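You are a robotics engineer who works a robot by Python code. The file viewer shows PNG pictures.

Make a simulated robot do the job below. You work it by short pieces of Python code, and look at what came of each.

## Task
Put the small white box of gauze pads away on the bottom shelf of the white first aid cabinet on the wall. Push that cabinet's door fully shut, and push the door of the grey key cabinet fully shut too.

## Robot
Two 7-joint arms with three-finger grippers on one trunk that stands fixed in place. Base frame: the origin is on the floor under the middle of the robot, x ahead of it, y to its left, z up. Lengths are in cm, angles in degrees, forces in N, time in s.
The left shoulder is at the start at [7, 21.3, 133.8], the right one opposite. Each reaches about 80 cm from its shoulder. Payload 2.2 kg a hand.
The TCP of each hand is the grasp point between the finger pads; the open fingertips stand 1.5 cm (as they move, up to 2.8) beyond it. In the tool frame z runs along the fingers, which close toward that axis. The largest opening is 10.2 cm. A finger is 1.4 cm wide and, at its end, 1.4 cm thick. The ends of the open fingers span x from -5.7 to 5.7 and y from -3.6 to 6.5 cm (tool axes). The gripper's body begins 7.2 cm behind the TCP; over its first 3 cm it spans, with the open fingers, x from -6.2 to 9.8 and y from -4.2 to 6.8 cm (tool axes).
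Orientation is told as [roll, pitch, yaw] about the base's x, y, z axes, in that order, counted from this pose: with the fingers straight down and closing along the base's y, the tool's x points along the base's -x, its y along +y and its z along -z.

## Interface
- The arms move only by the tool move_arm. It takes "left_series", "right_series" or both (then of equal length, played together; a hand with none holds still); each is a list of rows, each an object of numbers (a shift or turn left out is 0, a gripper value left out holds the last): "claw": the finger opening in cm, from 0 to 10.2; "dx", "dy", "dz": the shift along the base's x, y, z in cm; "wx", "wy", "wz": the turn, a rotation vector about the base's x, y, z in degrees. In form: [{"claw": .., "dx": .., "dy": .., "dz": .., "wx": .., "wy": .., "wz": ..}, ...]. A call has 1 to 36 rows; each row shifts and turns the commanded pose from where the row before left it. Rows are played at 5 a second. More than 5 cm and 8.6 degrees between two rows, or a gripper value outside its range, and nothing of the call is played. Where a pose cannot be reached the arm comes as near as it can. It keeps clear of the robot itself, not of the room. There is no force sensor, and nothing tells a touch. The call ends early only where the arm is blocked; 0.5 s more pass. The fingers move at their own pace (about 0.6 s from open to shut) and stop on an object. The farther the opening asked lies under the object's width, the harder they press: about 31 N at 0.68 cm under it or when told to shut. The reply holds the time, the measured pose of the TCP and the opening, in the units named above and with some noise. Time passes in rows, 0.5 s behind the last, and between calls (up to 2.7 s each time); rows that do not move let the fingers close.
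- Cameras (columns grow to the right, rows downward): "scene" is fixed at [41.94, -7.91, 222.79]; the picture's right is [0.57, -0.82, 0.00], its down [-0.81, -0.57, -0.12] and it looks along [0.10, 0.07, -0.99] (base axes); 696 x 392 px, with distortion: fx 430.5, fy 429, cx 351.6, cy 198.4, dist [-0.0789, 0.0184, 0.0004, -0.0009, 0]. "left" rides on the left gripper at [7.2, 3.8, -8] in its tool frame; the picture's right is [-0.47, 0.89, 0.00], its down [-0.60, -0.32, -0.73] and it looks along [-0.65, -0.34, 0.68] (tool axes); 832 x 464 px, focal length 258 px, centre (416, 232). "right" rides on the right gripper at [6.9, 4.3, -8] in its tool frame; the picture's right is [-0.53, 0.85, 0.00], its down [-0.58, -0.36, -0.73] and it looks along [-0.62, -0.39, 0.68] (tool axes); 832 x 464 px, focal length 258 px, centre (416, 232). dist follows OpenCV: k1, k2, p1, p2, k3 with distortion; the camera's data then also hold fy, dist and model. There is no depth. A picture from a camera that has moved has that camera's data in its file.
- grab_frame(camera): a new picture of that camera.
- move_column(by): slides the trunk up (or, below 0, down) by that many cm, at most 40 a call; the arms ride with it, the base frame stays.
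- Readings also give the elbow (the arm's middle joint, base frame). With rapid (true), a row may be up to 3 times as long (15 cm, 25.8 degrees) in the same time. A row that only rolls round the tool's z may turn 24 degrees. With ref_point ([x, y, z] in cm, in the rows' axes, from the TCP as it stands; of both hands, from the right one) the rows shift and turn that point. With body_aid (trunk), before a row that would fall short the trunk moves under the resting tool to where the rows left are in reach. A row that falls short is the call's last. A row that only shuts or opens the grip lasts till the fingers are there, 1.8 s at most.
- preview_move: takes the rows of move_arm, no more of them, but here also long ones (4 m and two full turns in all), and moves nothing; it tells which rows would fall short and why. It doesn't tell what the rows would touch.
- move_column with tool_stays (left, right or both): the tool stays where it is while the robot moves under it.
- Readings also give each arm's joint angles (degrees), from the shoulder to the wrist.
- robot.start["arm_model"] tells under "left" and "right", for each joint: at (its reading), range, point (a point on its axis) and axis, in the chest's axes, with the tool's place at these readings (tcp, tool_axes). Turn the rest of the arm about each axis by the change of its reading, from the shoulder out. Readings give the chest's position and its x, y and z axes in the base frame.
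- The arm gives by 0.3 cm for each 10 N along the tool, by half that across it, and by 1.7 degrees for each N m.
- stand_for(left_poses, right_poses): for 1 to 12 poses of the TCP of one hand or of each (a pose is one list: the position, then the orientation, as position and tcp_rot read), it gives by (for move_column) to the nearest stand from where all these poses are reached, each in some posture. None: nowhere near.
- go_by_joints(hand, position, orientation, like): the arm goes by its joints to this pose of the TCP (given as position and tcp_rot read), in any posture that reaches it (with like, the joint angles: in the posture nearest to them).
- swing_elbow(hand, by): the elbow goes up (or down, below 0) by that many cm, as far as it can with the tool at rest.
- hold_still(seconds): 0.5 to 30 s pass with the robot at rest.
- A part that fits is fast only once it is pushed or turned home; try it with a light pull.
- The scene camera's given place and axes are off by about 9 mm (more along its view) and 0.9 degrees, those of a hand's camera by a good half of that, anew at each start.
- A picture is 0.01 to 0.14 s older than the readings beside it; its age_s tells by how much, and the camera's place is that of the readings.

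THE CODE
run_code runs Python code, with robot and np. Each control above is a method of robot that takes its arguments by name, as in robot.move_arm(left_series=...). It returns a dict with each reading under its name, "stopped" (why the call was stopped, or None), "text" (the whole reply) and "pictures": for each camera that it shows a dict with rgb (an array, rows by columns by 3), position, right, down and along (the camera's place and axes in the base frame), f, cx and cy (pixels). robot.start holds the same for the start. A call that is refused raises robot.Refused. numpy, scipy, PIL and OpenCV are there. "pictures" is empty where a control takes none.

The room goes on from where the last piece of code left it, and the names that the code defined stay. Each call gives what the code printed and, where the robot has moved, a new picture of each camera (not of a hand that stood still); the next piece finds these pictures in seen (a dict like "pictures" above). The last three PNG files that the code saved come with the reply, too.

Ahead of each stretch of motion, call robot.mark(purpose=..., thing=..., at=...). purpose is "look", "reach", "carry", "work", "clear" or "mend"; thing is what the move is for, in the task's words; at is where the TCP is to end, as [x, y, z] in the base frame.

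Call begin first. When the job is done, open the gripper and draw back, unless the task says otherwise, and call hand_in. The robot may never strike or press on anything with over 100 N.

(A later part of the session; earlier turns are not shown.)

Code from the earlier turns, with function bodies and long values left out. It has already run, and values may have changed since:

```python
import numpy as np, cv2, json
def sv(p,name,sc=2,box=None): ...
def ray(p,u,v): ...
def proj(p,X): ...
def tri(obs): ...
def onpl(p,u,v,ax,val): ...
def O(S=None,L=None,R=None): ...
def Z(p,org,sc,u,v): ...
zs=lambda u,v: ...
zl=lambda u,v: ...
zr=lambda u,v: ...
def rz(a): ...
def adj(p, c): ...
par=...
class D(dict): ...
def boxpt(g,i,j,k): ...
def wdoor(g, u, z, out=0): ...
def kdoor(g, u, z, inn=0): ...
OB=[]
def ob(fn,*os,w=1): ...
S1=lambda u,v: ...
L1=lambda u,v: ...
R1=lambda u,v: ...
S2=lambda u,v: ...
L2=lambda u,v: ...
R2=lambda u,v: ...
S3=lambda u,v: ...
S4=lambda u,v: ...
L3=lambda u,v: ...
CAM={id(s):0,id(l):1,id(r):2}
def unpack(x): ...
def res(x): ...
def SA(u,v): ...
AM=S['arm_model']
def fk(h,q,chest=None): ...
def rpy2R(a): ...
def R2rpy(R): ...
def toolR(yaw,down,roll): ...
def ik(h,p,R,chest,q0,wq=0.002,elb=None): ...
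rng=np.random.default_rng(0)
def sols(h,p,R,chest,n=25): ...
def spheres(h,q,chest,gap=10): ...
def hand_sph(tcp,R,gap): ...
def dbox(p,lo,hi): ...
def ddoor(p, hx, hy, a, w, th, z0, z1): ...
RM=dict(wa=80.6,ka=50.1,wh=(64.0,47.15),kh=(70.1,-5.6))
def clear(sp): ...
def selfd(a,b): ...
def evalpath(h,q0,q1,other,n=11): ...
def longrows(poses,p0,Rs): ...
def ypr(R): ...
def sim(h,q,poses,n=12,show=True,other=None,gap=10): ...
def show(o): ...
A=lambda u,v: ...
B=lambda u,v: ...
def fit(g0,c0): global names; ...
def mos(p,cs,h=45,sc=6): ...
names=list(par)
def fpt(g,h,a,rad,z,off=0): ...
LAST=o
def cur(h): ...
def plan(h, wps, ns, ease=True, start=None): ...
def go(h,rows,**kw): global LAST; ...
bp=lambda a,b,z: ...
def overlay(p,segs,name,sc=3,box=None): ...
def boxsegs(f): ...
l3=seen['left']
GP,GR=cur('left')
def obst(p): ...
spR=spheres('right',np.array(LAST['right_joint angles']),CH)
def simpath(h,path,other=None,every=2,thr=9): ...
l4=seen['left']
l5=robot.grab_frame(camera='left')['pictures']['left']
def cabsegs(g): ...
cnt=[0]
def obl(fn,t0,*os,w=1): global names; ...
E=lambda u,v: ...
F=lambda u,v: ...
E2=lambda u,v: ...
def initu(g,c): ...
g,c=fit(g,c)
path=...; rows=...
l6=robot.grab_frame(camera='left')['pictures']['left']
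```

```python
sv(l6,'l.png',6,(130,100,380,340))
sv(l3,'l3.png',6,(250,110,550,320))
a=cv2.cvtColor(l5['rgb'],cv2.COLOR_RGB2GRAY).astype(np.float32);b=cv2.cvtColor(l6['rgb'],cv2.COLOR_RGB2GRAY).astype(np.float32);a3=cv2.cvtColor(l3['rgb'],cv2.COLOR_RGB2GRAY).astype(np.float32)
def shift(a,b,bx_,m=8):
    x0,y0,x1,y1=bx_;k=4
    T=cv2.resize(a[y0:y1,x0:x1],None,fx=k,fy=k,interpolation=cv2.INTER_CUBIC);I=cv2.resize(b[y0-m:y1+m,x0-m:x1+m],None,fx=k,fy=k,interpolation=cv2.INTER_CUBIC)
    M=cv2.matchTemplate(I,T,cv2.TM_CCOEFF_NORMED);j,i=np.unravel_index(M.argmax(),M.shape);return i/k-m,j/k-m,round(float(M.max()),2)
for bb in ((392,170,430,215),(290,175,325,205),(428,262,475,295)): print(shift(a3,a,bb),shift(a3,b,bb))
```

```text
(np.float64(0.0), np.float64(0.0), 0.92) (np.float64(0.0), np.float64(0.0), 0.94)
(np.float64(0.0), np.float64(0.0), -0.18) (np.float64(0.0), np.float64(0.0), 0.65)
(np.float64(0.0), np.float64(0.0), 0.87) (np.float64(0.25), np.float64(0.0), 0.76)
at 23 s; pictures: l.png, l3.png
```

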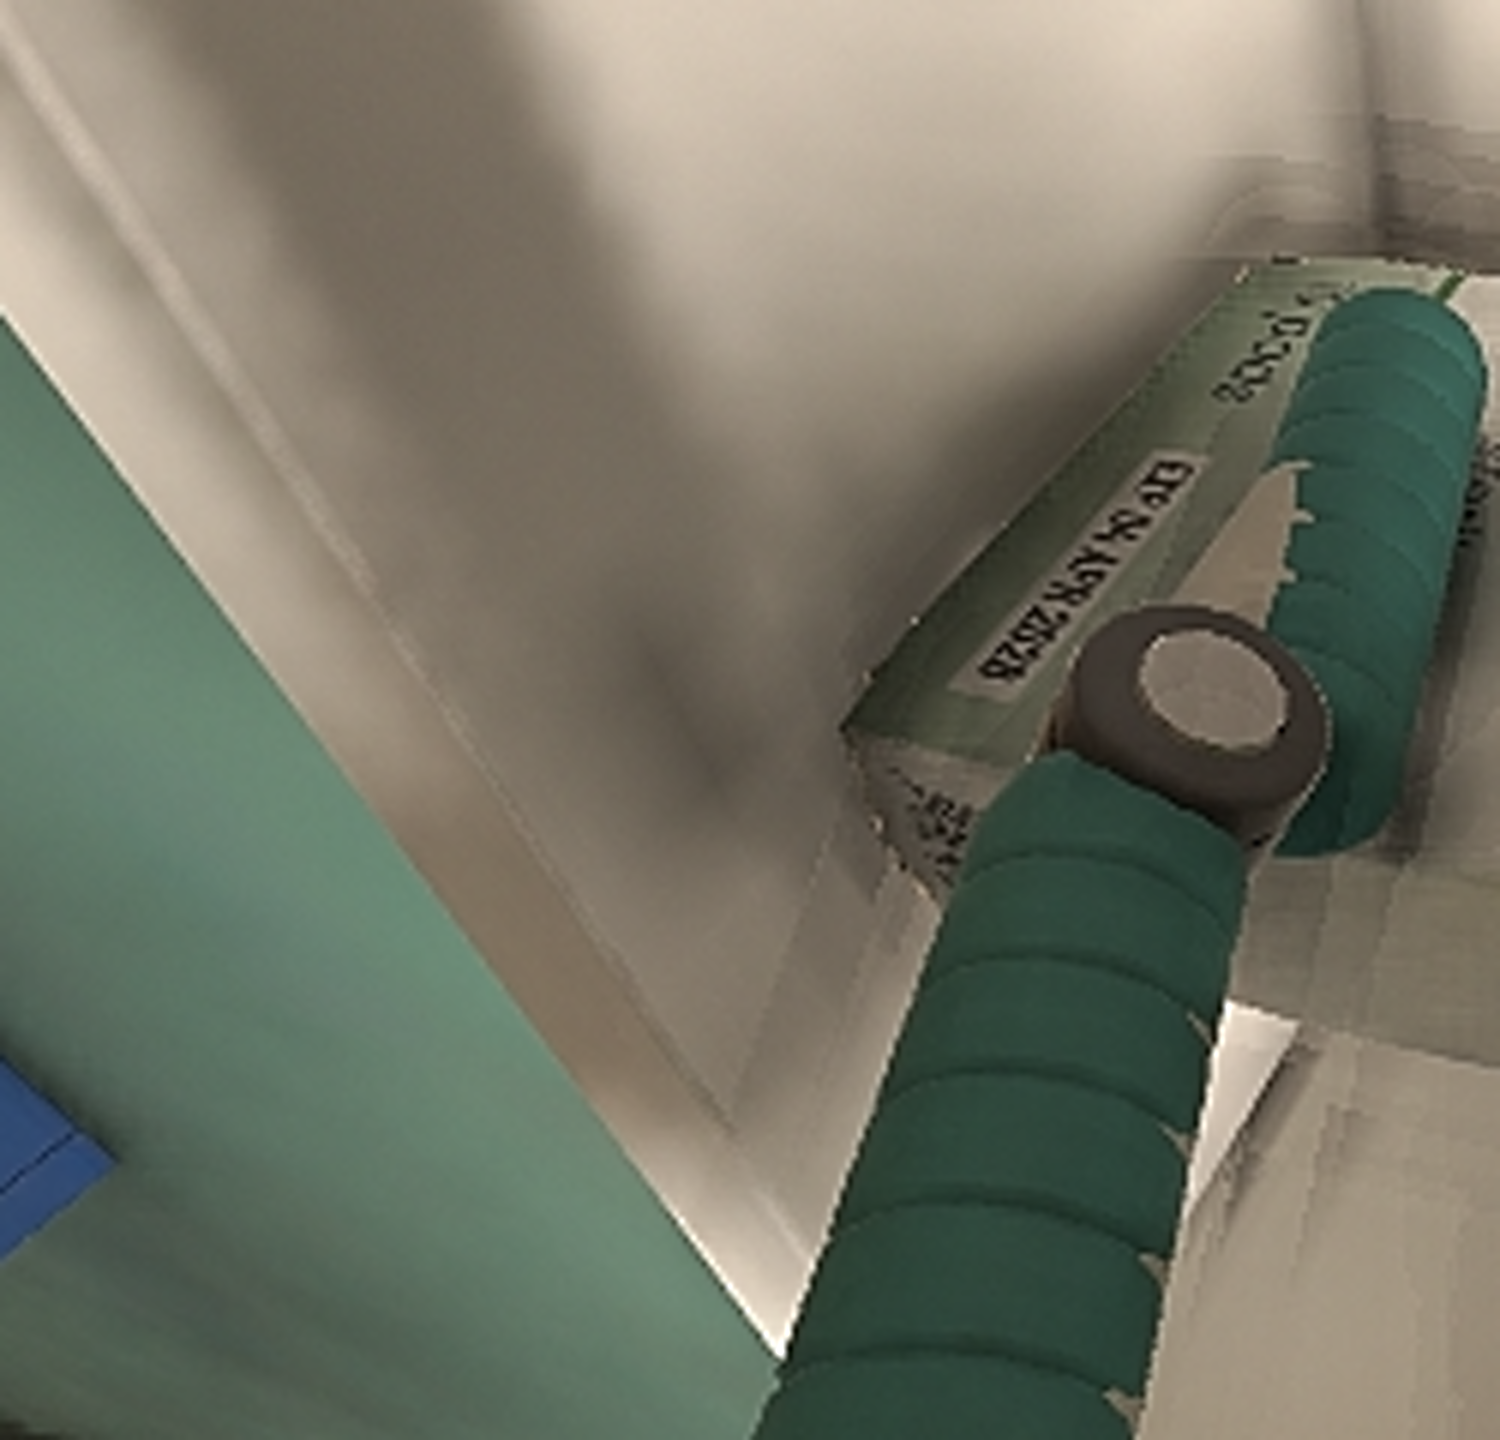

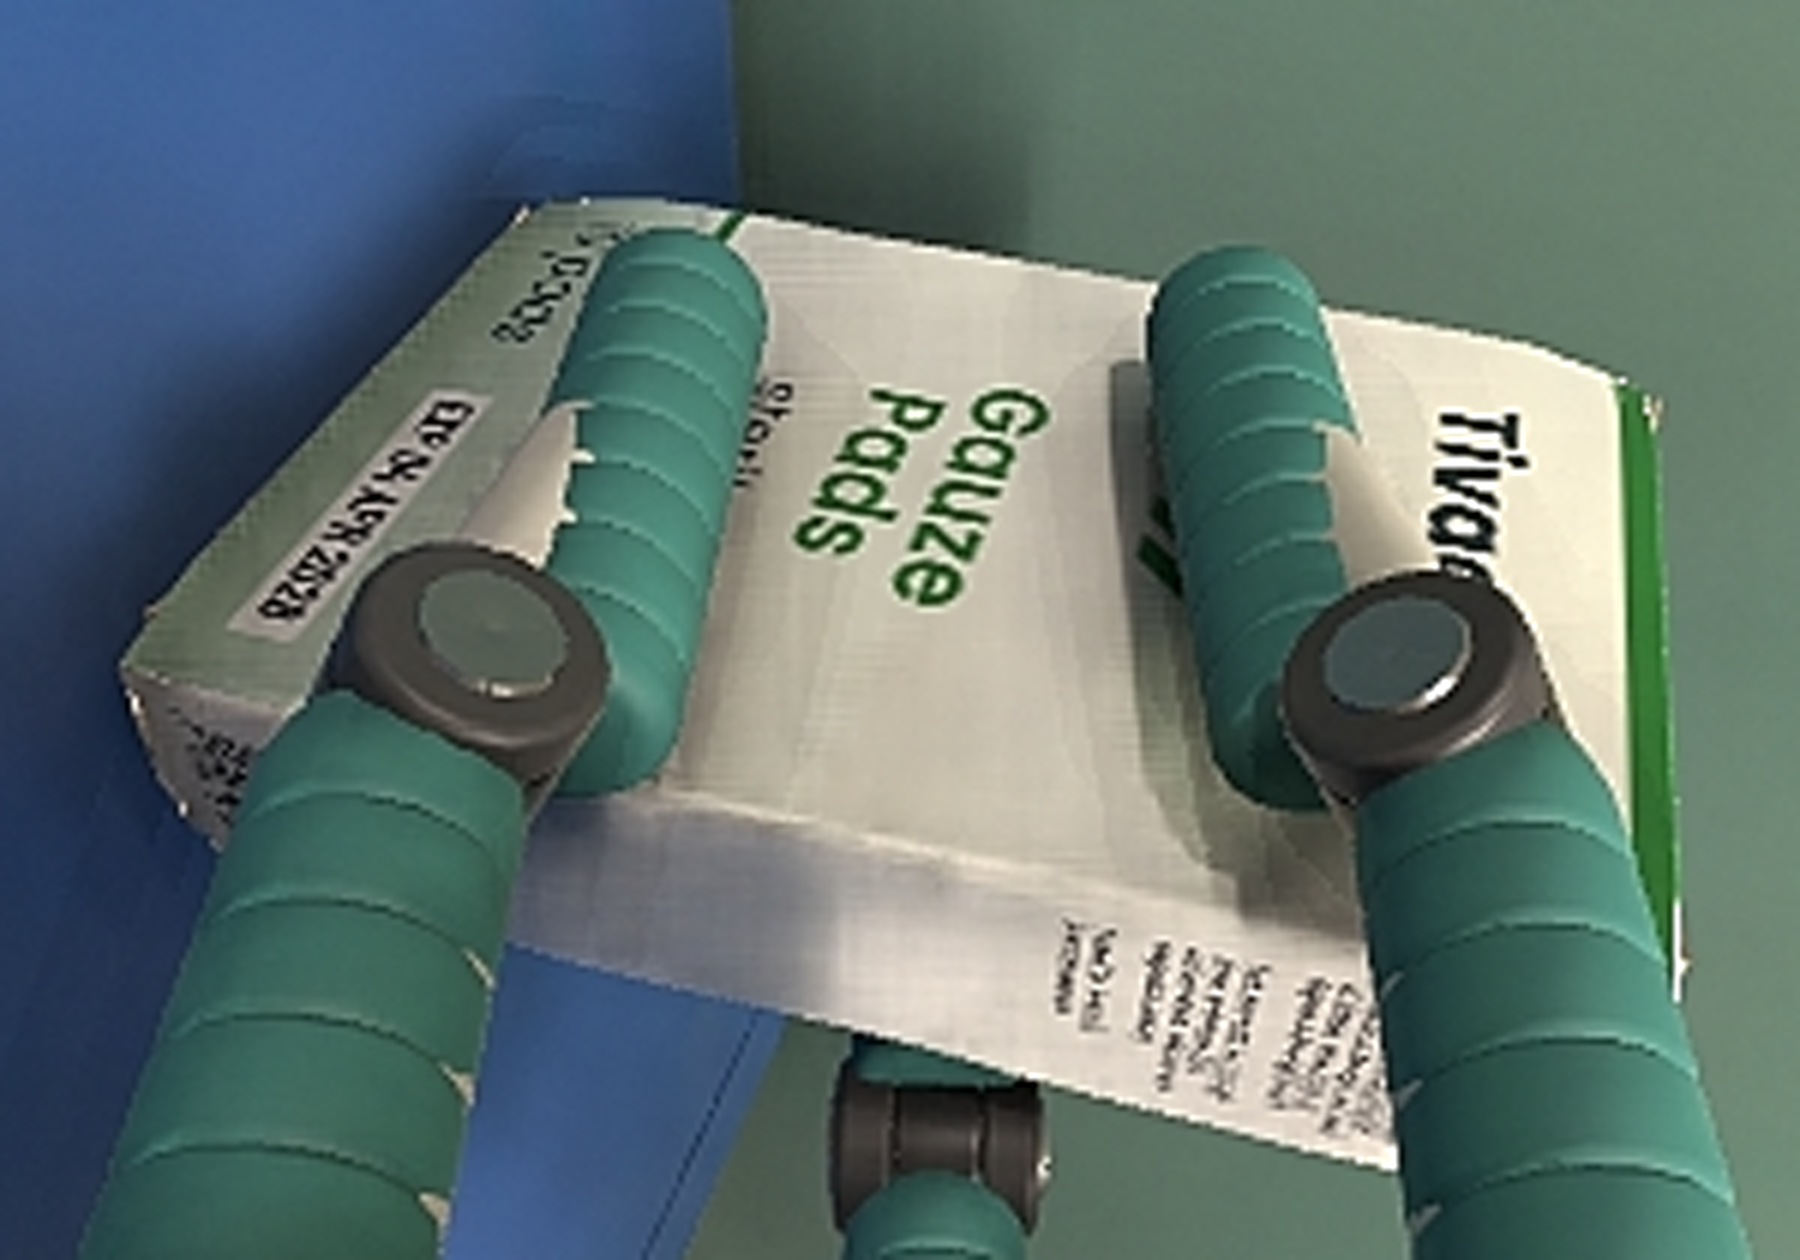

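```python
CAM[id(l3)]=1;CAM[id(l6)]=1
par.update(ex=0,ey=0,ea=0);names=list(par)
H=lambda u,v:Z(l3,(250,110),6,u,v);J=lambda u,v:Z(l6,(130,100),6,u,v);K=lambda u,v:Z(l6,(160,60),3,u,v)
def box2(g,i,j,k): return np.array([g.cx+g.ex,g.cy+g.ey,g.bz])+rz(g.ca+g.ea)@np.array([i*g.cl/2,j*g.cw/2,k*g.ch])
for ijk,o_ in {(-1,1,0):H(120,668),(1,1,0):H(530,205),(1,1,1):H(1660,400),(-1,1,1):H(1688,970)}.items(): ob(lambda g,ijk=ijk:box2(g,*ijk),o_,w=.7)
obl(lambda g,t:[g.wx,t,g.wb],22,J(0,315),J(785,1358))
obl(lambda g,t:[g.wx,t,g.s0],22,J(0,48),J(735,1135),w=.6)
obl(lambda g,t:[g.sx,t,g.s1-g.ts],22,K(1620,738),K(1197,1020))
obl(lambda g,t:[g.sx,t,g.s1],22,K(1620,852),K(1308,1020))
obl(lambda g,t:[g.bf,t,g.bz],-5,H(730,0),H(740,190),w=.6)
ob(lambda g:[g.bf,g.br,g.bz],J(120,1160))
initu(g,c) if all(k in g for k in names) else None
for k in names: g.setdefault(k,par[k])
initu(g,c);g,c=fit(g,c)
P6,R6=cur('left')
for ijk in ((-1,1,0),(1,1,0),(-1,-1,0)):
    X=P6+R6@GR.T@(rz(g.psi)@box2(g,*ijk)-GP);print(X.round(2),round(X[2]-g.s0,2))
```

```text
psi 0.03(0.11), wall 79.87(0.15), wx 66.89(0.12), wr 11.91(0.18), wl 47.74(0.23), wb 114.98(0.09), wt 160.34(0.25), t 1.28(0.05), ts 1.11(0.02), s1 130.96(0.10), s2 145.92(0.11), s0 116.09(0.09), wback 78.20(0.13), wda 80.26(0.42), wdw 35.65(0.22), whx 65.00(0.22), why 46.13(0.25), wdt 1.59(0.24), kx 72.83(0.14), kl -5.22(0.19), kr -35.16(0.20), kb 125.13(0.13), kt 160.69(0.12), kda 50.11(0.18), kw 29.60(0.09), khx 70.74(0.13), khy -5.47(0.18), kdt 1.32(0.08), bz 61.73(0.13), bn 40.05(0.20), bf 79.77(0.16), bl 5.59(0.22), br -21.76(0.21), gz 55.04(0.49), gn 40.30(0.35), gf 79.22(0.29), gl 55.32(0.35), gr 13.97(0.26), cx 71.29(0.16), cy -3.18(0.20), ca 4.50(0.47), cl 6.52(0.09), cw 2.11(0.04), ch 10.57(0.08), ly -50.00(50.00), lx 70.00(50.00), sx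 67.71(0.12), kr_ 6.35(0.13), kz_ -3.48(0.11), ko_ 0.90(0.09), tr_ 5.63(0.12), tz_ 1.30(0.16), u0 27.94(0.19), u1 19.25(0.19), u2 24.47(0.18), u3 14.65(0.18), u4 27.76(0.19), u5 21.93(0.19), u6 17.87(0.19), u7 28.70(0.20), u8 15.90(0.23), u9 25.33(0.19), u10 28.78(0.19), u11 18.73(0.19), u12 17.33(0.18), u13 19.38(0.19), u14 15.79(0.19), u15 16.17(0.18), u16 131.88(0.11), u17 151.64(0.13), u18 133.22(0.11), u19 132.53(0.12), u20 150.55(0.15), u21 116.23(0.11), u22 134.44(0.13), ex 0.27(0.12), ey -0.59(0.11), ea 0.18(0.90), u23 25.99(0.20), u24 16.57(0.22), u25 27.23(0.20), u26 20.28(0.21), u27 24.09(0.20), u28 15.90(0.23), u29 22.54(0.21), u30 16.95(0.22), u31 -2.05(0.22), u32 -4.38(0.23)
[[ 0.01 -0.75 -0.13  0.29 -0.28 -0.34]
 [ 0.28  0.04  0.16 -0.55  0.01  0.35]
 [ 0.09 -0.18  0.52  0.11  0.22  0.34]]
0.6587007399261584 [(13, array([-1.5,  0.1])), (20, array([2.8, 2.5])), (23, array([2.8, 0.4])), (83, array([-1.8,  0. ])), (94, array([-1.3,  1.4])), (99, array([1.2, 1.5])), (100, array([-1.4,  2.5])), (115, array([-1.3,  0.1])), (122, array([1.5, 0.2])), (123, array([1.8, 0.2])), (131, array([ 0.1, -1.4])), (139, array([ 0.7, -1.4])), (156, array([0. , 5.2]))]
[ 69.16  22.22 115.96] -0.13
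[ 75.65  22.74 115.96] -0.13
[ 69.33  20.11 115.96] -0.13
at 23 s; pictures: none, as the robot has not moved
```

```python
robot.mark(purpose='clear',thing='small white box of gauze pads',at=[60.5,21.7,122.4])
rows=[dict(dz=-.12),dict(claw=3.8),dict(claw=5.0,dy=.1),dict(claw=6.6,dy=.15,dz=.1),dict(dz=.1)]
for d,z in ((.8,.2),(1.8,.3),(2.6,.1),(2.8,0),(2.2,0)): rows.append(dict(dx=-d,dy=-d*.075,dz=z))
o=go('left',rows)
l7=robot.grab_frame(camera='left')['pictures']['left'];sv(l7,'l.png',2)
```

```text
clock: 25.2
left_position: [60.6, 21.65, 122.35]
left_tcp_rot: [73.3, -28.8, -77.2]
left_finger_gap: 6.46
left_joint angles: [107.7, 27.2, -42.3, 82.6, 36.6, -94.7, -26.9]
left_elbow: [32.86, 33.58, 104.5]
right_position: [33.12, -11.41, 110.35]
right_tcp_rot: [0.2, 0.0, 0.0]
right_finger_gap: 9.93
right_joint angles: [149.5, 27.6, -96.1, 83.6, -37.2, 115.1, -114.3]
right_elbow: [21.37, -32.89, 117.63]
left joints allow a turn about the tool's z of: [160.0, -250.0]
trunk travel left (down, up): [-47.5, 46.5]
chest position: [0.05, 0.04, 93.75]
chest axes: [[1.0, 0.0, -0.0001], [0.0, 1.0, 0.0001], [0.0001, -0.0001, 1.0]]
at 25 s; pictures: scene, left, l.png
```

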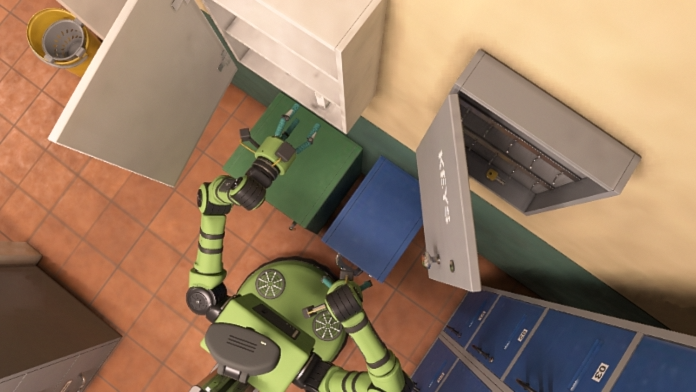

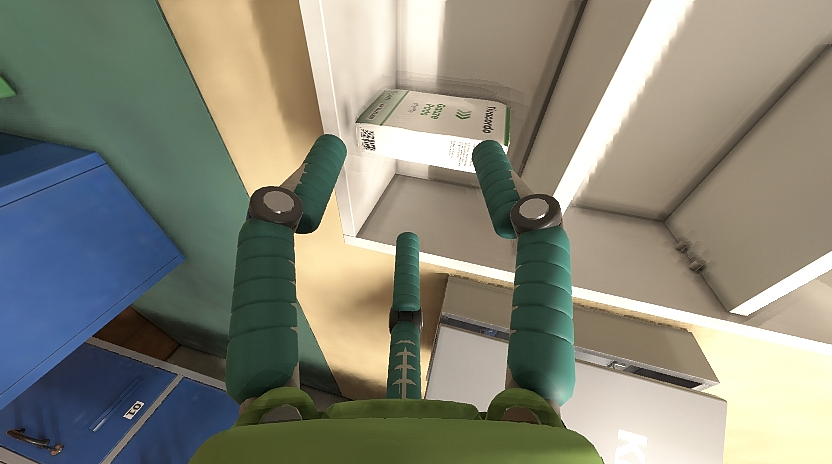

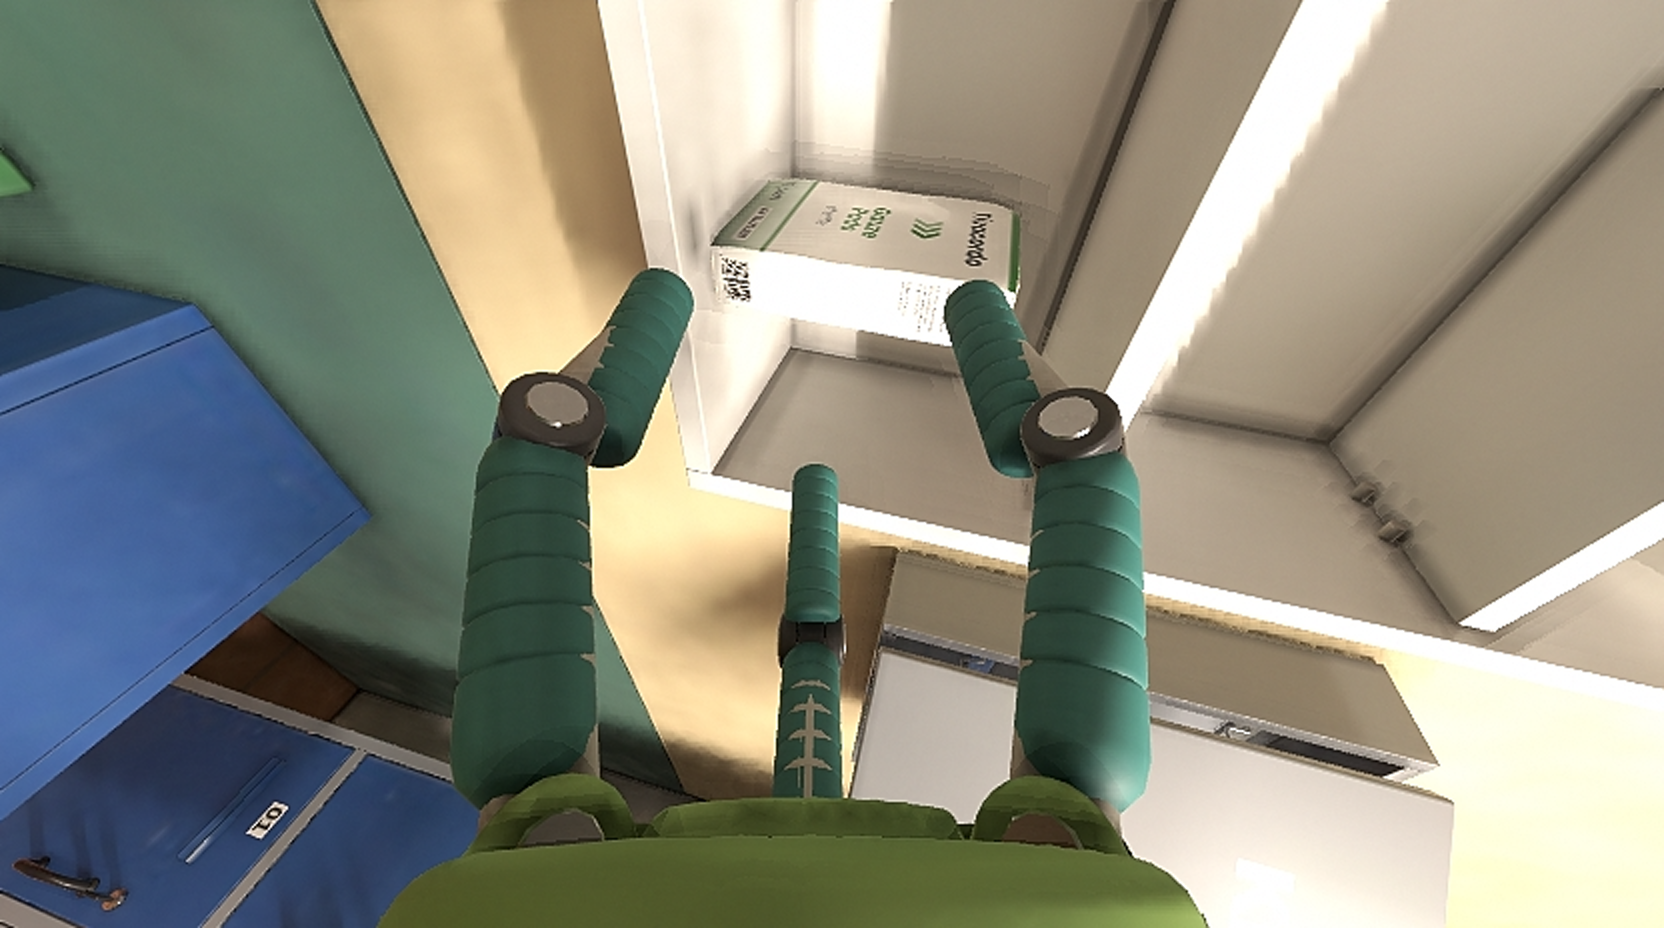

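```python
la=adj(l7,c[1])
for uv in ((712,243),(765,180),(720,305)): print(onpl(*Z(la,(0,0),2,*uv),2,116.1))
RM.update(wh=(64.73,47.72),wa=80.26,kh=(70.74,-5.47),ka=50.1)
def obst(p):
    return {'wdoor':ddoor(p,*RM['wh'],RM['wa'],35.7,1.7,115.0,160.3),'kdoor':ddoor(p,*RM['kh'],RM['ka'],29.6,1.4,125.1,160.7),
     'wcab':dbox(p,[66.9,11.9,115.0],[80,47.8,160.3]),'kcab':dbox(p,[72.8,-35.2,125.1],[80,-5.2,160.7]),
     'blue':dbox(p,[40,-22,0],[79.7,5.6,61.7]),'green':dbox(p,[40.3,13.9,0],[79.5,55.3,55]),'lock':dbox(p,[-50,-120,0],[62,-63,190]),'wall':80-p[0]}
CH=[0,0,93.7]
def dn(a): a=np.radians(a);return np.array([-np.sin(a),-np.cos(a),0]),np.array([-np.cos(a),np.sin(a),0])
def contact(hinge,a,u,z,R,off=0):
    d,n=dn(a);return np.array([hinge[0],hinge[1],z])+d*u+n*(.9+off)-R[:,2]*2.1
W=[([56,25,113],toolR(0,0,60),4.5),([48,37,104.5],toolR(-12,-17,60),2.0),([39,49,105],toolR(-27,-27,60),.6),([35,51,113],toolR(-35,-30,60),.6)]
rows,path=plan('left',W,[4,5,5,3])
yawf=lambda a:-35*a/80;upf=lambda a:-(12+18*a/80)
ext=[(contact(RM['wh'],80.3,27,121,toolR(-35,-30,60),o_),toolR(-35,-30,60),.6) for o_ in (4,0)]
q=simpath('left',path+ext,spR,every=1,thr=8)
for a in (70,60,45,30,15,0):
    R=toolR(yawf(a),upf(a),60);P=contact(RM['wh'],a,27,121,R);q,e=ik('left',P,R,CH,q,wq=.003);RM['wa']=a
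    sp=[x for x in spheres('left',q,CH,.6) if x[0]!='tip'];print(a,P.round(1),q.round(0),fk('left',q,CH)[0][3].round(0),clear(sp)['wdoor'],selfd(sp,spR));ext.append((P,R,0))
RM['wa']=80.26
print(robot.preview_move(left_series=rows+longrows([e[:2] for e in ext],*path[-1][:2]))['text'])
```

```text
[ 69.2  22.1 116.1]
[ 74.7  22.8 116.1]
[ 69.3  19.8 116.1]
rows 17 max step 4.19 5.01
0 [ 60.6  21.6 122.4] [108.  27. -42.  83.  37. -95. -27.] [ 33.  33. 104.] 0.0 21.3 {'wdoor': (6.1, 'fore'), 'wcab': (3.4, 'tip')}
1 [ 60.1  21.9 121.3] [105.  30. -42.  88.  36. -94. -25.] [ 33.  35. 103.] 0.0 21.6 {'wdoor': (6.1, 'fore'), 'wcab': (3.9, 'tip')}
2 [ 59.   22.7 118.7] [ 98.  35. -40.  99.  35. -92. -22.] [ 32.  37. 100.] 0.0 21.3 {'wdoor': (6.1, 'fore'), 'wcab': (5.1, 'tip')}
3 [ 57.5  23.8 115.6] [ 89.  42. -37. 111.  34. -88. -18.] [31. 40. 96.] 0.0 21.6 {'wdoor': (6.8, 'fore'), 'wcab': (6.7, 'tip')}
4 [ 56.  25. 113.] [ 81.  49. -34. 120.  32. -81. -15.] [28. 43. 93.] 0.0 23.0 {'wdoor': (7.1, 'cam')}
5 [ 54.6  26.6 110.8] [ 71.  57. -30. 127.  31. -73. -12.] [25. 46. 90.] 0.0 25.6 {'wdoor': (6.3, 'cam')}
6 [ 53.   29.  108.6] [ 58.  68. -23. 131.  30. -59.  -6.] [19. 49. 89.] 0.0 28.9 {'wdoor': (6.4, 'cam')}
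7 [ 51.4  31.6 106.5] [ 28.  70.   3. 134.  29. -47.  -9.] [14. 50. 86.] 0.0 30.7 {'wdoor': (7.8, 'cam')}
8 [ 49.7  34.4 105.1] [  7.  63.  24. 133.  38. -37. -22.] [11. 49. 81.] 0.0 30.7 {}
9 [ 48.   37.  104.5] [ -6.  61.  37. 131.  51. -27. -34.] [ 8. 48. 80.] 0.0 30.7 {'wdoor': (7.6, 'aux')}
10 [ 46.2  39.6 104.5] [-15.  59.  47. 127.  75. -21. -57.] [ 5. 48. 80.] 0.01 30.7 {'wdoor': (7.1, 'aux')}
11 [ 44.3  42.5 104.6] [ -7.  50.  50. 122.  98. -32. -82.] [ 7. 46. 76.] 0.0 30.7 {'wdoor': (7.6, 'aux')}
12 [ 42.4  45.2 104.7] [ -2.  46.  54. 117. 110. -42. -93.] [ 8. 45. 75.] 0.0 30.7 {'wdoor': (7.9, 'tip')}
13 [ 40.6  47.5 104.8] [  1.  45.  57. 111. 117. -50. -99.] [ 9. 44. 74.] 0.0 30.7 {}
14 [ 39.  49. 105.] [   2.   45.   60.  107.  122.  -56. -101.] [ 9. 44. 74.] 0.0 30.7 {}
15 [ 37.3  50.  107.2] [   4.   48.   62.  103.  126.  -60. -100.] [10. 45. 76.] 0.0 30.7 {'wdoor': (7.7, 'tip')}
16 [ 35.7  50.7 111. ] [  7.  54.  63.  98. 130. -61. -97.] [10. 47. 78.] 0.0 30.7 {'wdoor': (5.9, 'tip')}
17 [ 35.  51. 113.] [  8.  57.  63.  96. 132. -62. -96.] [10. 48. 80.] 0.0 30.7 {'wdoor': (5.6, 'tip')}
18 [ 35.8  49.  120. ] [ 10.  68.  59.  95. 133. -54. -91.] [10. 50. 85.] 0.0 30.7 {'wdoor': (3.5, 'tip')}
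19 [ 36.5  45.1 120. ] [  7.  67.  58. 104. 130. -47. -86.] [10. 50. 84.] 0.0 30.7 {'wdoor': (-0.5, 'tip')}
70 [ 37.5  40.3 120. ] [  1.  69.  60. 115. 116. -37. -71.] [ 9. 50. 85.] (1.3, 'knuckle') 30.7
60 [ 39.2  35.8 120.1] [ -2.  73.  59. 124.  95. -31. -49.] [ 8. 51. 87.] (1.8, 'knuckle') 30.7
45 [ 43.2  29.9 120.2] [ -4.  87.  51. 130.  53. -30.  -5.] [ 9. 52. 94.] (2.5, 'knuckle') 30.7
30 [ 48.5  25.2 120.3] [-19. 106.  57. 128.  29. -39.  24.] [ 12.  50. 103.] (3.1, 'knuckle') 26.2
15 [ 54.9  22.1 120.4] [-27. 122.  59. 118.  25. -48.  34.] [ 17.  45. 109.] (3.6, 'knuckle') 22.5
0 [ 61.8  20.7 120.6] [-34. 136.  59. 103.  27. -50.  35.] [ 21.  40. 112.] (3.6, 'knuckle') 20.0
left hand would fall short: row 17, 18, 19, 20 (row 17: joint 7 at its end (1 is at the shoulder); short by 2.2 cm and 2.0 degrees; another posture of the arm reaches the last pose; with body_aid the robot looks for a place from which the rows are in reach)
at 25 s; pictures: scene
```

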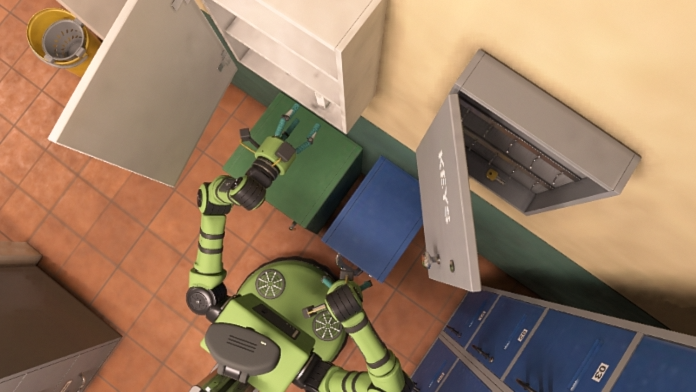

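```python
def trydoor(W,ns,yaw0,up0,ro=60,u=26,z=121,ev=2):
    rows,path=plan('left',W,ns)
    R=toolR(yaw0,-up0,ro)
    ext=[(contact(RM['wh'],80.3,u,z,R,o_),R,.6) for o_ in (4,0)]
    q=simpath('left',path+ext,spR,every=ev,thr=8)
    for a in (70,60,50,40,30,20,10,0):
        R=toolR(yaw0*a/80,-(5+(up0-5)*a/80),ro);P=contact(RM['wh'],a,u,z,R);q,e=ik('left',P,R,CH,q,wq=.003);RM['wa']=a
        sp=[x for x in spheres('left',q,CH,.6) if x[0]!='tip'];print(a,P.round(1),q.round(0),fk('left',q,CH)[0][3].round(0),clear(sp)['wdoor'],selfd(sp,spR));ext.append((P,R,0))
    RM['wa']=80.26
    print(robot.preview_move(left_series=rows+longrows([e[:2] for e in ext],*path[-1][:2]))['text'])
    return rows,path
W=[([60,21.5,111],toolR(-6,10,60),4.5),([57,28,101],toolR(-24,3,60),2.0),([49,42,101],toolR(-36,-8,60),.6),([40,51,111],toolR(-42,-18,60),.6)]
rows,path=trydoor(W,[4,4,5,5],-42,20)
```

```text
rows 18 max step 4.29 5.29
0 [ 60.6  21.6 122.4] [108.  27. -42.  83.  37. -95. -27.] [ 33.  33. 104.] 0.0 21.3 {'wdoor': (6.1, 'fore'), 'wcab': (3.4, 'tip')}
2 [ 60.4  21.6 118. ] [ 99.  33. -40.  94.  38. -92. -24.] [ 33.  36. 100.] 0.0 21.5 {'wdoor': (6.7, 'fore'), 'wcab': (3.4, 'tip')}
4 [ 60.   21.5 111. ] [ 84.  41. -36. 109.  40. -82. -22.] [31. 40. 94.] 0.0 22.3 {'wcab': (4.0, 'tip')}
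6 [ 58.9  23.7 104.7] [ 66.  54. -29. 117.  47. -62. -25.] [25. 45. 88.] 0.0 28.2 {}
8 [ 57.  28. 101.] [ 48.  71. -23. 117.  65. -35. -38.] [17. 50. 88.] 0.0 30.7 {}
10 [ 54.3  33.3 101. ] [ 43.  91. -31. 112. 132. -13. -96.] [ 9. 52. 95.] 0.02 30.7 {}
12 [ 50.8  39.5 101. ] [ 124.   98. -109.  104.  164.  -29. -130.] [ 6. 52. 92.] 0.02 30.7 {'wdoor': (7.8, 'aux')}
14 [ 47.   44.3 102. ] [ 140.  105. -119.   96.  164.  -44. -131.] [ 5. 51. 89.] 0.0 30.7 {}
16 [ 42.4  48.9 107.5] [ 143.  105. -111.   87.  164.  -57. -125.] [ 5. 51. 89.] 0.0 30.7 {'wdoor': (6.5, 'tip')}
18 [ 40.  51. 111.] [ 145.  104. -107.   80.  164.  -63. -120.] [ 5. 51. 90.] 0.0 30.7 {'wdoor': (5.5, 'tip')}
20 [ 37.5  45.5 120.3] [ 149.  100.  -96.   90.  154.  -54. -100.] [ 6. 52. 92.] 0.0 30.7 {'wdoor': (-0.4, 'tip')}
70 [ 38.4  40.9 120.3] [146. 101. -93. 104. 141. -43. -88.] [ 6. 51. 91.] (2.0, 'knuckle') 30.7
60 [ 40.   36.6 120.4] [143.  99. -90. 113. 122. -35. -69.] [ 6. 52. 92.] (2.4, 'knuckle') 30.7
50 [ 42.4  32.6 120.5] [142.  93. -90. 120.  96. -32. -43.] [ 8. 52. 95.] (2.7, 'knuckle') 30.7
40 [ 45.4  29.1 120.5] [140.  85. -91. 123.  72. -35. -19.] [10. 51. 98.] (3.1, 'knuckle') 30.7
30 [ 49.   26.2 120.6] [137.  76. -91. 122.  56. -42.  -4.] [ 14.  50. 101.] (3.4, 'knuckle') 27.9
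20 [ 53.   24.  120.7] [135.  66. -92. 117.  47. -49.   4.] [ 18.  48. 104.] (3.6, 'knuckle') 25.4
10 [ 57.3  22.5 120.7] [133.  57. -93. 110.  42. -54.   8.] [ 21.  45. 106.] (3.9, 'knuckle') 22.9
0 [ 61.7  21.7 120.8] [131.  48. -95.  99.  39. -57.  10.] [ 24.  42. 108.] (3.9, 'knuckle') 21.2
every row is in reach
at 25 s; pictures: scene
```

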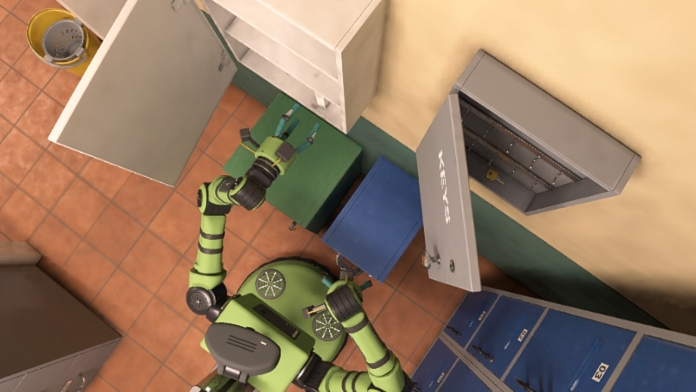

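```python
import time,io,contextlib
def rod(a,t):
    K=np.array([[0,-a[2],a[1]],[a[2],0,-a[0]],[-a[1],a[0],0]]);return np.eye(3)+np.sin(t)*K+(1-np.cos(t))*K@K
AMn={h:(np.array(AM[h]['point']),np.array([np.array(a)/np.linalg.norm(a) for a in AM[h]['axis']]),np.array(AM[h]['at']),np.array(AM[h]['tcp']),np.array(AM[h]['tool_axes']).T) for h in AM}
def fkj(h,q):
    Pn,An,at,tc,TA=AMn[h];R=np.eye(3);t=np.array(CH,float);ps=[];ax=[]
    for i in range(7):
        ps.append(R@Pn[i]+t);ax.append(R@An[i]);Ri=rod(An[i],np.radians(q[i]-at[i]));t=R@(Pn[i]-Ri@Pn[i])+t;R=R@Ri
    p=R@tc+t;ax=np.array(ax);ps=np.array(ps);return p,R@TA,np.vstack([np.cross(ax,p-ps).T,ax.T*20]),ps
def track(h,q,path):
    Q=[];q=np.array(q,float)
    for P,Rq,_ in path:
        for it in range(2):
            p,R,Jm,ps=fkj(h,q);M=Rq@R.T;e=np.r_[P-p,10*np.array([M[2,1]-M[1,2],M[0,2]-M[2,0],M[1,0]-M[0,1]])]
            q=q+np.degrees(Jm.T@np.linalg.solve(Jm@Jm.T+.5*np.eye(6),e))
        Q.append((q.copy(),ps))
    return Q
def mk(x):
    W=[(x[0:3],toolR(x[3],x[4],60),3.5),(x[5:8],toolR(x[8],x[9],60),.6),(x[10:13],toolR(x[13],x[14],60),.6)]
    R=toolR(x[15],x[16],60);W.append((contact(RM['wh'],80.3,26,121,R,4.5),R,.6));return W
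def arc(x,angs,u=26,z=121):
    o=[]
    for a in angs:
        R=toolR(x[15]*a/80,x[17]+(x[16]-x[17])*a/80,60);o.append((contact(RM['wh'],a,u,z,R),R,.6))
    return o
rgL=np.array(AM['left']['range']);NS=[5,5,5,4]
def cost(x,v=False):
    with contextlib.redirect_stdout(io.StringIO()): rows,path=plan('left',mk(x),NS)
    full=path+arc(x,(80,70,60,50,40,30,20,10,0));Q=track('left',LAST['left_joint angles'],full);q=np.array([a for a,_ in Q])
    C=np.linalg.norm(np.diff(q,axis=0),axis=1).sum()*.1+np.linalg.norm(np.diff([p[0] for p in path],axis=0),axis=1).sum()*.6
    C+=(np.maximum(0,q-(rgL[:,1]-18))**2).sum()*.02+(np.maximum(0,rgL[:,0]+18-q)**2).sum()*.02+(np.maximum(0,35-np.abs(q[:,5]))**2).sum()*.01+(np.maximum(0,q[:,1]-68)**2).sum()*.01
    for i,(P,R,cl) in enumerate(path):
        ps=Q[i][1];sp=[('f',ps[3]+(ps[5]-ps[3])*a,5.5) for a in (0,.33,.66,1)]+[z for z in hand_sph(P,R,cl) if z[0] in('hand','cam','aux','tip')]
        d=min(ddoor(p,*RM['wh'],80.26,35.7,1.7,115,160.3)-r_ for _,p,r_ in sp);d2=min(dbox(p,[66.9,11.9,115.0],[80,47.8,160.3])-r_ for _,p,r_ in sp[-3:])
        C+=max(0,(5 if i<len(path)-3 else 4)-d)**2*2+max(0,3.3-d2)**2*2
    t=toolR(x[15],x[16],60)[:,2];C+=max(0,42-np.degrees(np.arcsin(-t@dn(80.3)[1])))**2*.3+max(0,abs(x[17])-15)**2*.1
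    return C
x=np.array([59,22,109,-5,12, 54,35,100,-18,8, 43,50,106,-30,-5, -38,-10,-5.]);best=cost(x);t0=time.time();sg_=np.array([1.5,1.5,1.5,3,3]*3+[3,3,3.]);print(best)
k=0
while time.time()-t0<45:
    y=x+sg_*rng.normal(size=18)*(rng.random(18)<.3);cy=cost(y);k+=1
    if cy<best:x,best=y,cy
print(k,best,x.round(1));XD=x.copy()
rows,path=plan('left',mk(x),NS);ext=arc(x,(80,70,60,50,40,30,20,10,0))
simpath('left',path,spR,every=2,thr=8)
for (q,ps),e in list(zip(track('left',LAST['left_joint angles'],path+ext),path+ext))[-9:]: print(e[0].round(1),q.round(0),ps[3].round(0))
print(robot.preview_move(left_series=rows+longrows([e[:2] for e in ext],*path[-1][:2]))['text'])
```

```text
235.9461167401632
1580 93.59497873676364 [ 58.4  23.5 107.7  -7.7  18.2  54.   34.8  99.9 -18.5   8.   43.2  50.6 109.1 -26.   -7.8 -33.  -14.9   1.4]
rows 19 max step 5.22 3.82
0 [ 60.6  21.6 122.4] [108.  27. -42.  83.  37. -95. -27.] [ 33.  33. 104.] 0.0 21.3 {'wdoor': (6.1, 'fore'), 'wcab': (3.4, 'tip')}
2 [ 60.1  22.  118.2] [101.  32. -40.  92.  40. -94. -26.] [ 33.  36. 101.] 0.0 22.2 {'wdoor': (6.3, 'fore'), 'wcab': (3.6, 'tip')}
4 [ 59.   22.9 110.6] [ 88.  41. -36. 106.  46. -90. -25.] [31. 40. 95.] 0.0 23.4 {'wdoor': (6.6, 'fore'), 'wcab': (5.0, 'tip')}
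6 [ 57.8  24.7 105.6] [ 76.  50. -30. 114.  51. -82. -26.] [27. 44. 91.] 0.0 26.6 {'wdoor': (6.5, 'fore')}
8 [ 56.2  29.2 101.7] [ 56.  64. -20. 119.  59. -62. -32.] [20. 48. 88.] 0.0 30.7 {'wdoor': (5.1, 'fore')}
10 [54.  34.8 99.9] [ 23.  70.  10. 118.  73. -47. -48.] [13. 50. 86.] 0.0 30.7 {'wdoor': (6.6, 'fore')}
12 [ 50.2  42.2 102.1] [ 14.  60.  34. 110.  90. -57. -73.] [13. 48. 81.] 0.0 30.7 {'wdoor': (5.3, 'aux')}
14 [ 45.3  49.4 106.7] [ 19.  60.  46.  97. 103. -68. -86.] [13. 49. 82.] 0.0 30.7 {'wdoor': (7.4, 'aux')}
16 [ 41.1  50.5 112.1] [ 23.  65.  50.  92. 110. -72. -86.] [13. 50. 84.] 0.0 30.7 {'wdoor': (4.6, 'tip')}
18 [ 37.2  49.9 119.1] [ 28.  74.  47.  87. 119. -72. -83.] [12. 51. 89.] 0.0 30.7 {'wdoor': (4.0, 'tip')}
19 [ 36.5  49.8 120.5] [ 29.  76.  46.  85. 122. -71. -83.] [11. 51. 90.] 0.0 30.7 {'wdoor': (4.0, 'tip')}
[ 37.3  45.2 120.5] [ 64.  54.  37.  96.  94. -90. -68.] [23. 47. 88.]
[ 38.2  40.7 120.5] [ 63.  54.  32. 108.  88. -87. -59.] [23. 46. 88.]
[ 39.9  36.4 120.6] [ 64.  54.  24. 116.  81. -83. -50.] [23. 46. 88.]
[ 42.3  32.4 120.7] [ 69.  56.  12. 120.  73. -80. -40.] [23. 46. 90.]
[ 45.3  29.  120.8] [ 77.  54.  -3. 122.  63. -80. -33.] [25. 46. 92.]
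[ 48.9  26.1 120.8] [ 84.  49. -16. 119.  52. -82. -28.] [27. 44. 94.]
[ 52.9  23.9 120.9] [ 89.  43. -25. 114.  43. -84. -26.] [30. 41. 96.]
[ 57.2  22.4 121. ] [ 92.  37. -31. 106.  35. -84. -26.] [32. 38. 97.]
[ 61.7  21.7 121.1] [ 95.  31. -36.  95.  29. -82. -26.] [33. 36. 98.]
every row is in reach
at 25 s; pictures: scene
```

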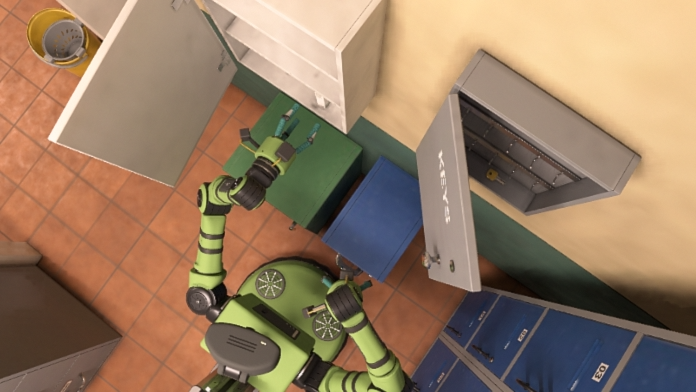

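```python
robot.mark(purpose='reach',thing="first aid cabinet's door",at=[37.3,45.2,120.5])
W=[([58.6,23.2,107.7],toolR(-7.7,18,60),3.5),([54.2,34.8,99.9],toolR(-18.5,8,60),.8),([42.5,51,109.5],toolR(-27,-8.5,60),.8)]
rows,path=plan('left',W,[5,5,7])
t=robot.preview_move(left_series=rows)['text'];print(t)
if t.startswith('every row'): o=go('left',rows)
```

```text
rows 17 max step 4.24 3.52
every row is in reach
clock: 29.2
left_position: [42.25, 50.75, 109.32]
left_tcp_rot: [99.6, -29.6, -122.1]
left_finger_gap: 0.6
left_joint angles: [110.1, 106.2, -77.9, 92.0, 154.6, -46.6, -114.0]
left_elbow: [1.25, 51.15, 92.21]
right_position: [33.1, -11.39, 110.36]
right_tcp_rot: [0.2, 0.0, 0.1]
right_finger_gap: 9.93
right_joint angles: [149.9, 27.2, -96.3, 82.6, -37.0, 115.6, -114.8]
right_elbow: [21.54, -32.7, 117.53]
left joints allow a turn about the tool's z of: [60.0, -290.0]
trunk travel left (down, up): [-47.5, 46.5]
chest position: [0.06, -0.02, 93.39]
chest axes: [[1.0, 0.0, 0.0], [0.0, 1.0, -0.0001], [0.0, 0.0001, 1.0]]
at 29 s; pictures: scene, left
```

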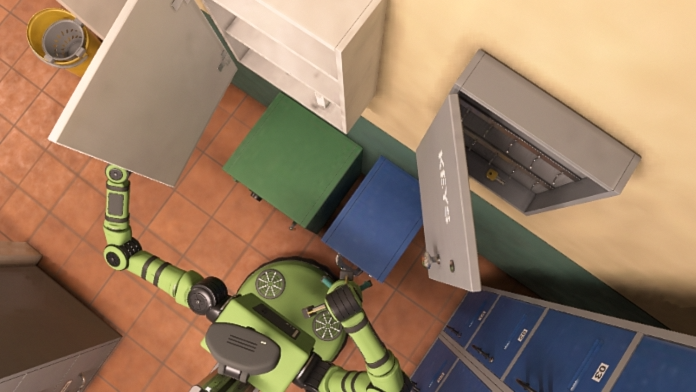

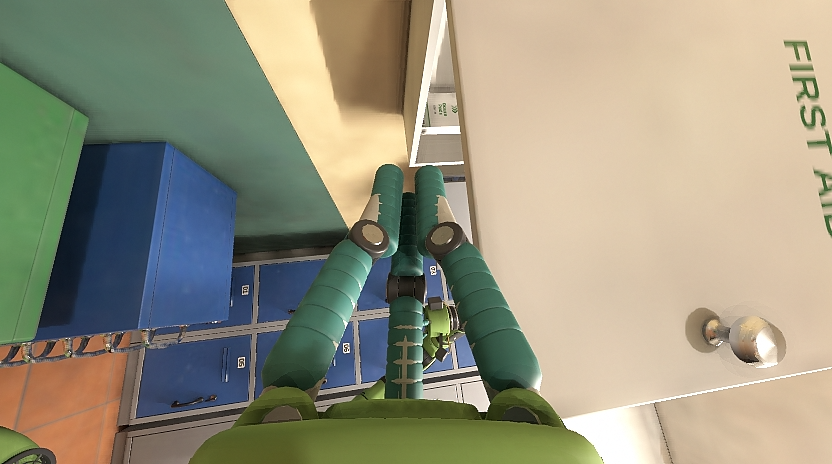

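```python
l8=robot.grab_frame(camera='left')['pictures']['left'];la=adj(l8,c[1])
def ondoor(p,u,v,hinge,a,off=0):
    d,n=dn(a);o_,r_=ray(p,u,v);h=np.array([hinge[0],hinge[1],0])+n*off;X=o_+r_*((h-o_)@n)/(r_@n);return round((X-h)@d,1),round(X[2],1)
print('knob',ondoor(la,712,329,RM['wh'],80.26),'bottom edge',ondoor(la,452,0,RM['wh'],80.26),ondoor(la,479,240,RM['wh'],80.26),'free edge',ondoor(la,575,415,RM['wh'],80.26),ondoor(la,830,368,RM['wh'],80.26))
def Rw(a): return toolR(-34*a/80,-(2+12*a/80),60)
W=[(contact(RM['wh'],80.3,26,120.5,Rw(80),3.0),Rw(80),None)]+[(contact(RM['wh'],a,26,121,Rw(a)),Rw(a),None) for a in (80,70,60,50,40,30,20,12,6)]
rows,path=plan('left',W,[5,3,2,2,2,2,2,2,2,3])
q=np.array(LAST['left_joint angles'],float)
for i,(P,R,cl) in enumerate(path):
    q,e=ik('left',P,R,CH,q,wq=.003)
    tip=P+R[:,2]*2.1-[*RM['wh'],0];aa=min(80.26,np.degrees(np.arctan2(-tip[0],-tip[1])-np.arcsin(.9/np.hypot(*tip[:2]))))
    sp=[x for x in spheres('left',q,CH,.6) if x[0]!='tip']
    if i%2==0: print(i,P.round(1),round(aa,1),q.round(0),fk('left',q,CH)[0][3].round(0),min((round(ddoor(p,*RM['wh'],aa,35.7,1.7,115,160.3)-r_,1),n) for n,p,r_ in sp))
print(robot.preview_move(left_series=rows+[dict(dx=3.5)])['text'])
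```

```text
knob (np.float64(31.0), np.float64(133.0)) bottom edge (np.float64(3.3), np.float64(115.2)) (np.float64(22.3), np.float64(115.0)) free edge (np.float64(35.3), np.float64(120.5)) (np.float64(35.5), np.float64(143.4))
rows 25 max step 3.54 2.82
0 [ 42.2  50.8 109.3] 80.3 [ 110.  107.  -79.   93.  155.  -46. -115.] [ 1. 51. 92.] (np.float64(7.6), 'knuckle')
2 [ 40.3  50.2 112.9] 80.3 [ 111.  106.  -73.   91.  154.  -50. -110.] [ 2. 51. 93.] (np.float64(5.6), 'knuckle')
4 [ 37.3  49.  118.7] 80.3 [ 113.  102.  -64.   88.  151.  -56. -100.] [ 3. 51. 93.] (np.float64(4.7), 'knuckle')
6 [ 36.8  47.5 120.2] 80.3 [113. 101. -61.  90. 149. -55. -96.] [ 3. 51. 94.] (np.float64(3.3), 'knuckle')
8 [ 37.3  45.2 120.5] 80.0 [112. 101. -61.  95. 147. -50. -93.] [ 3. 51. 94.] (np.float64(1.1), 'knuckle')
10 [ 38.2  40.7 120.5] 70.0 [108. 102. -56. 107. 134. -41. -79.] [ 3. 51. 94.] (np.float64(1.6), 'knuckle')
12 [ 39.9  36.4 120.6] 60.0 [104.  99. -50. 115. 113. -37. -57.] [ 4. 51. 95.] (np.float64(2.0), 'knuckle')
14 [ 42.3  32.4 120.7] 50.0 [104.  91. -48. 120.  89. -42. -34.] [ 8. 52. 96.] (np.float64(2.5), 'knuckle')
16 [ 45.3  29.  120.7] 40.0 [105.  80. -49. 122.  71. -51. -20.] [14. 51. 97.] (np.float64(2.9), 'knuckle')
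18 [ 48.9  26.1 120.8] 30.0 [107.  69. -52. 120.  58. -60. -13.] [19. 49. 99.] (np.float64(3.2), 'knuckle')
20 [ 52.9  23.9 120.8] 20.0 [108.  60. -56. 115.  49. -66. -10.] [ 23.  46. 100.] (np.float64(3.6), 'knuckle')
22 [ 56.4  22.7 120.9] 12.0 [108.  53. -59. 109.  43. -68.  -9.] [ 26.  44. 101.] (np.float64(3.8), 'knuckle')
24 [ 58.6  22.1 120.9] 7.0 [109.  49. -60. 105.  40. -69.  -9.] [ 27.  42. 102.] (np.float64(3.9), 'knuckle')
every row is in reach
at 29 s; pictures: scene
```

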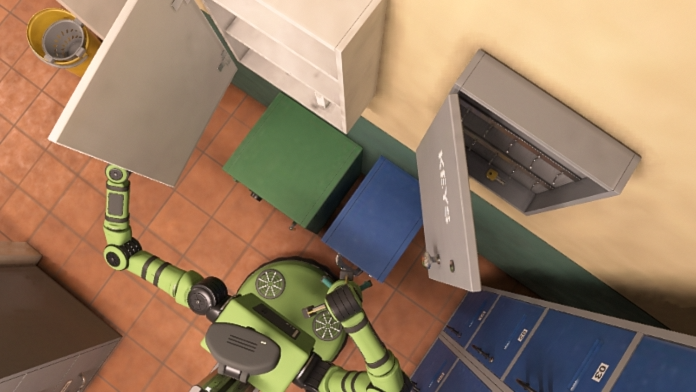

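```python
robot.mark(purpose='work',thing="first aid cabinet's door",at=[62,21.7,121])
rows,path=plan('left',W,[5,3,3,2,2,2,2,3,3,3])
o=go('left',rows)
l9=robot.grab_frame(camera='left')['pictures']['left'];s9=robot.grab_frame(camera='scene')['pictures']['scene']
sv(s9,'s.png',5,(170,0,420,170))
```

```text
rows 28 max step 3.54 2.59
clock: 35.2
left_position: [59.21, 22.09, 120.94]
left_tcp_rot: [93.3, -30.1, -94.2]
left_finger_gap: 0.6
left_joint angles: [107.8, 47.7, -59.6, 103.3, 39.9, -69.2, -9.3]
left_elbow: [27.54, 42.06, 102.34]
right_position: [33.1, -11.41, 110.36]
right_tcp_rot: [0.1, 0.0, 0.0]
right_finger_gap: 9.93
right_joint angles: [149.8, 27.5, -96.4, 83.4, -37.0, 115.2, -114.5]
right_elbow: [21.27, -32.67, 117.79]
left joints allow a turn about the tool's z of: [210.0, -260.0]
trunk travel left (down, up): [-47.5, 46.5]
chest position: [0.09, 0.06, 93.78]
chest axes: [[1.0, 0.0, -0.0001], [0.0, 1.0, 0.0001], [0.0001, -0.0001, 1.0]]
at 35 s; pictures: scene, left, s.png
```

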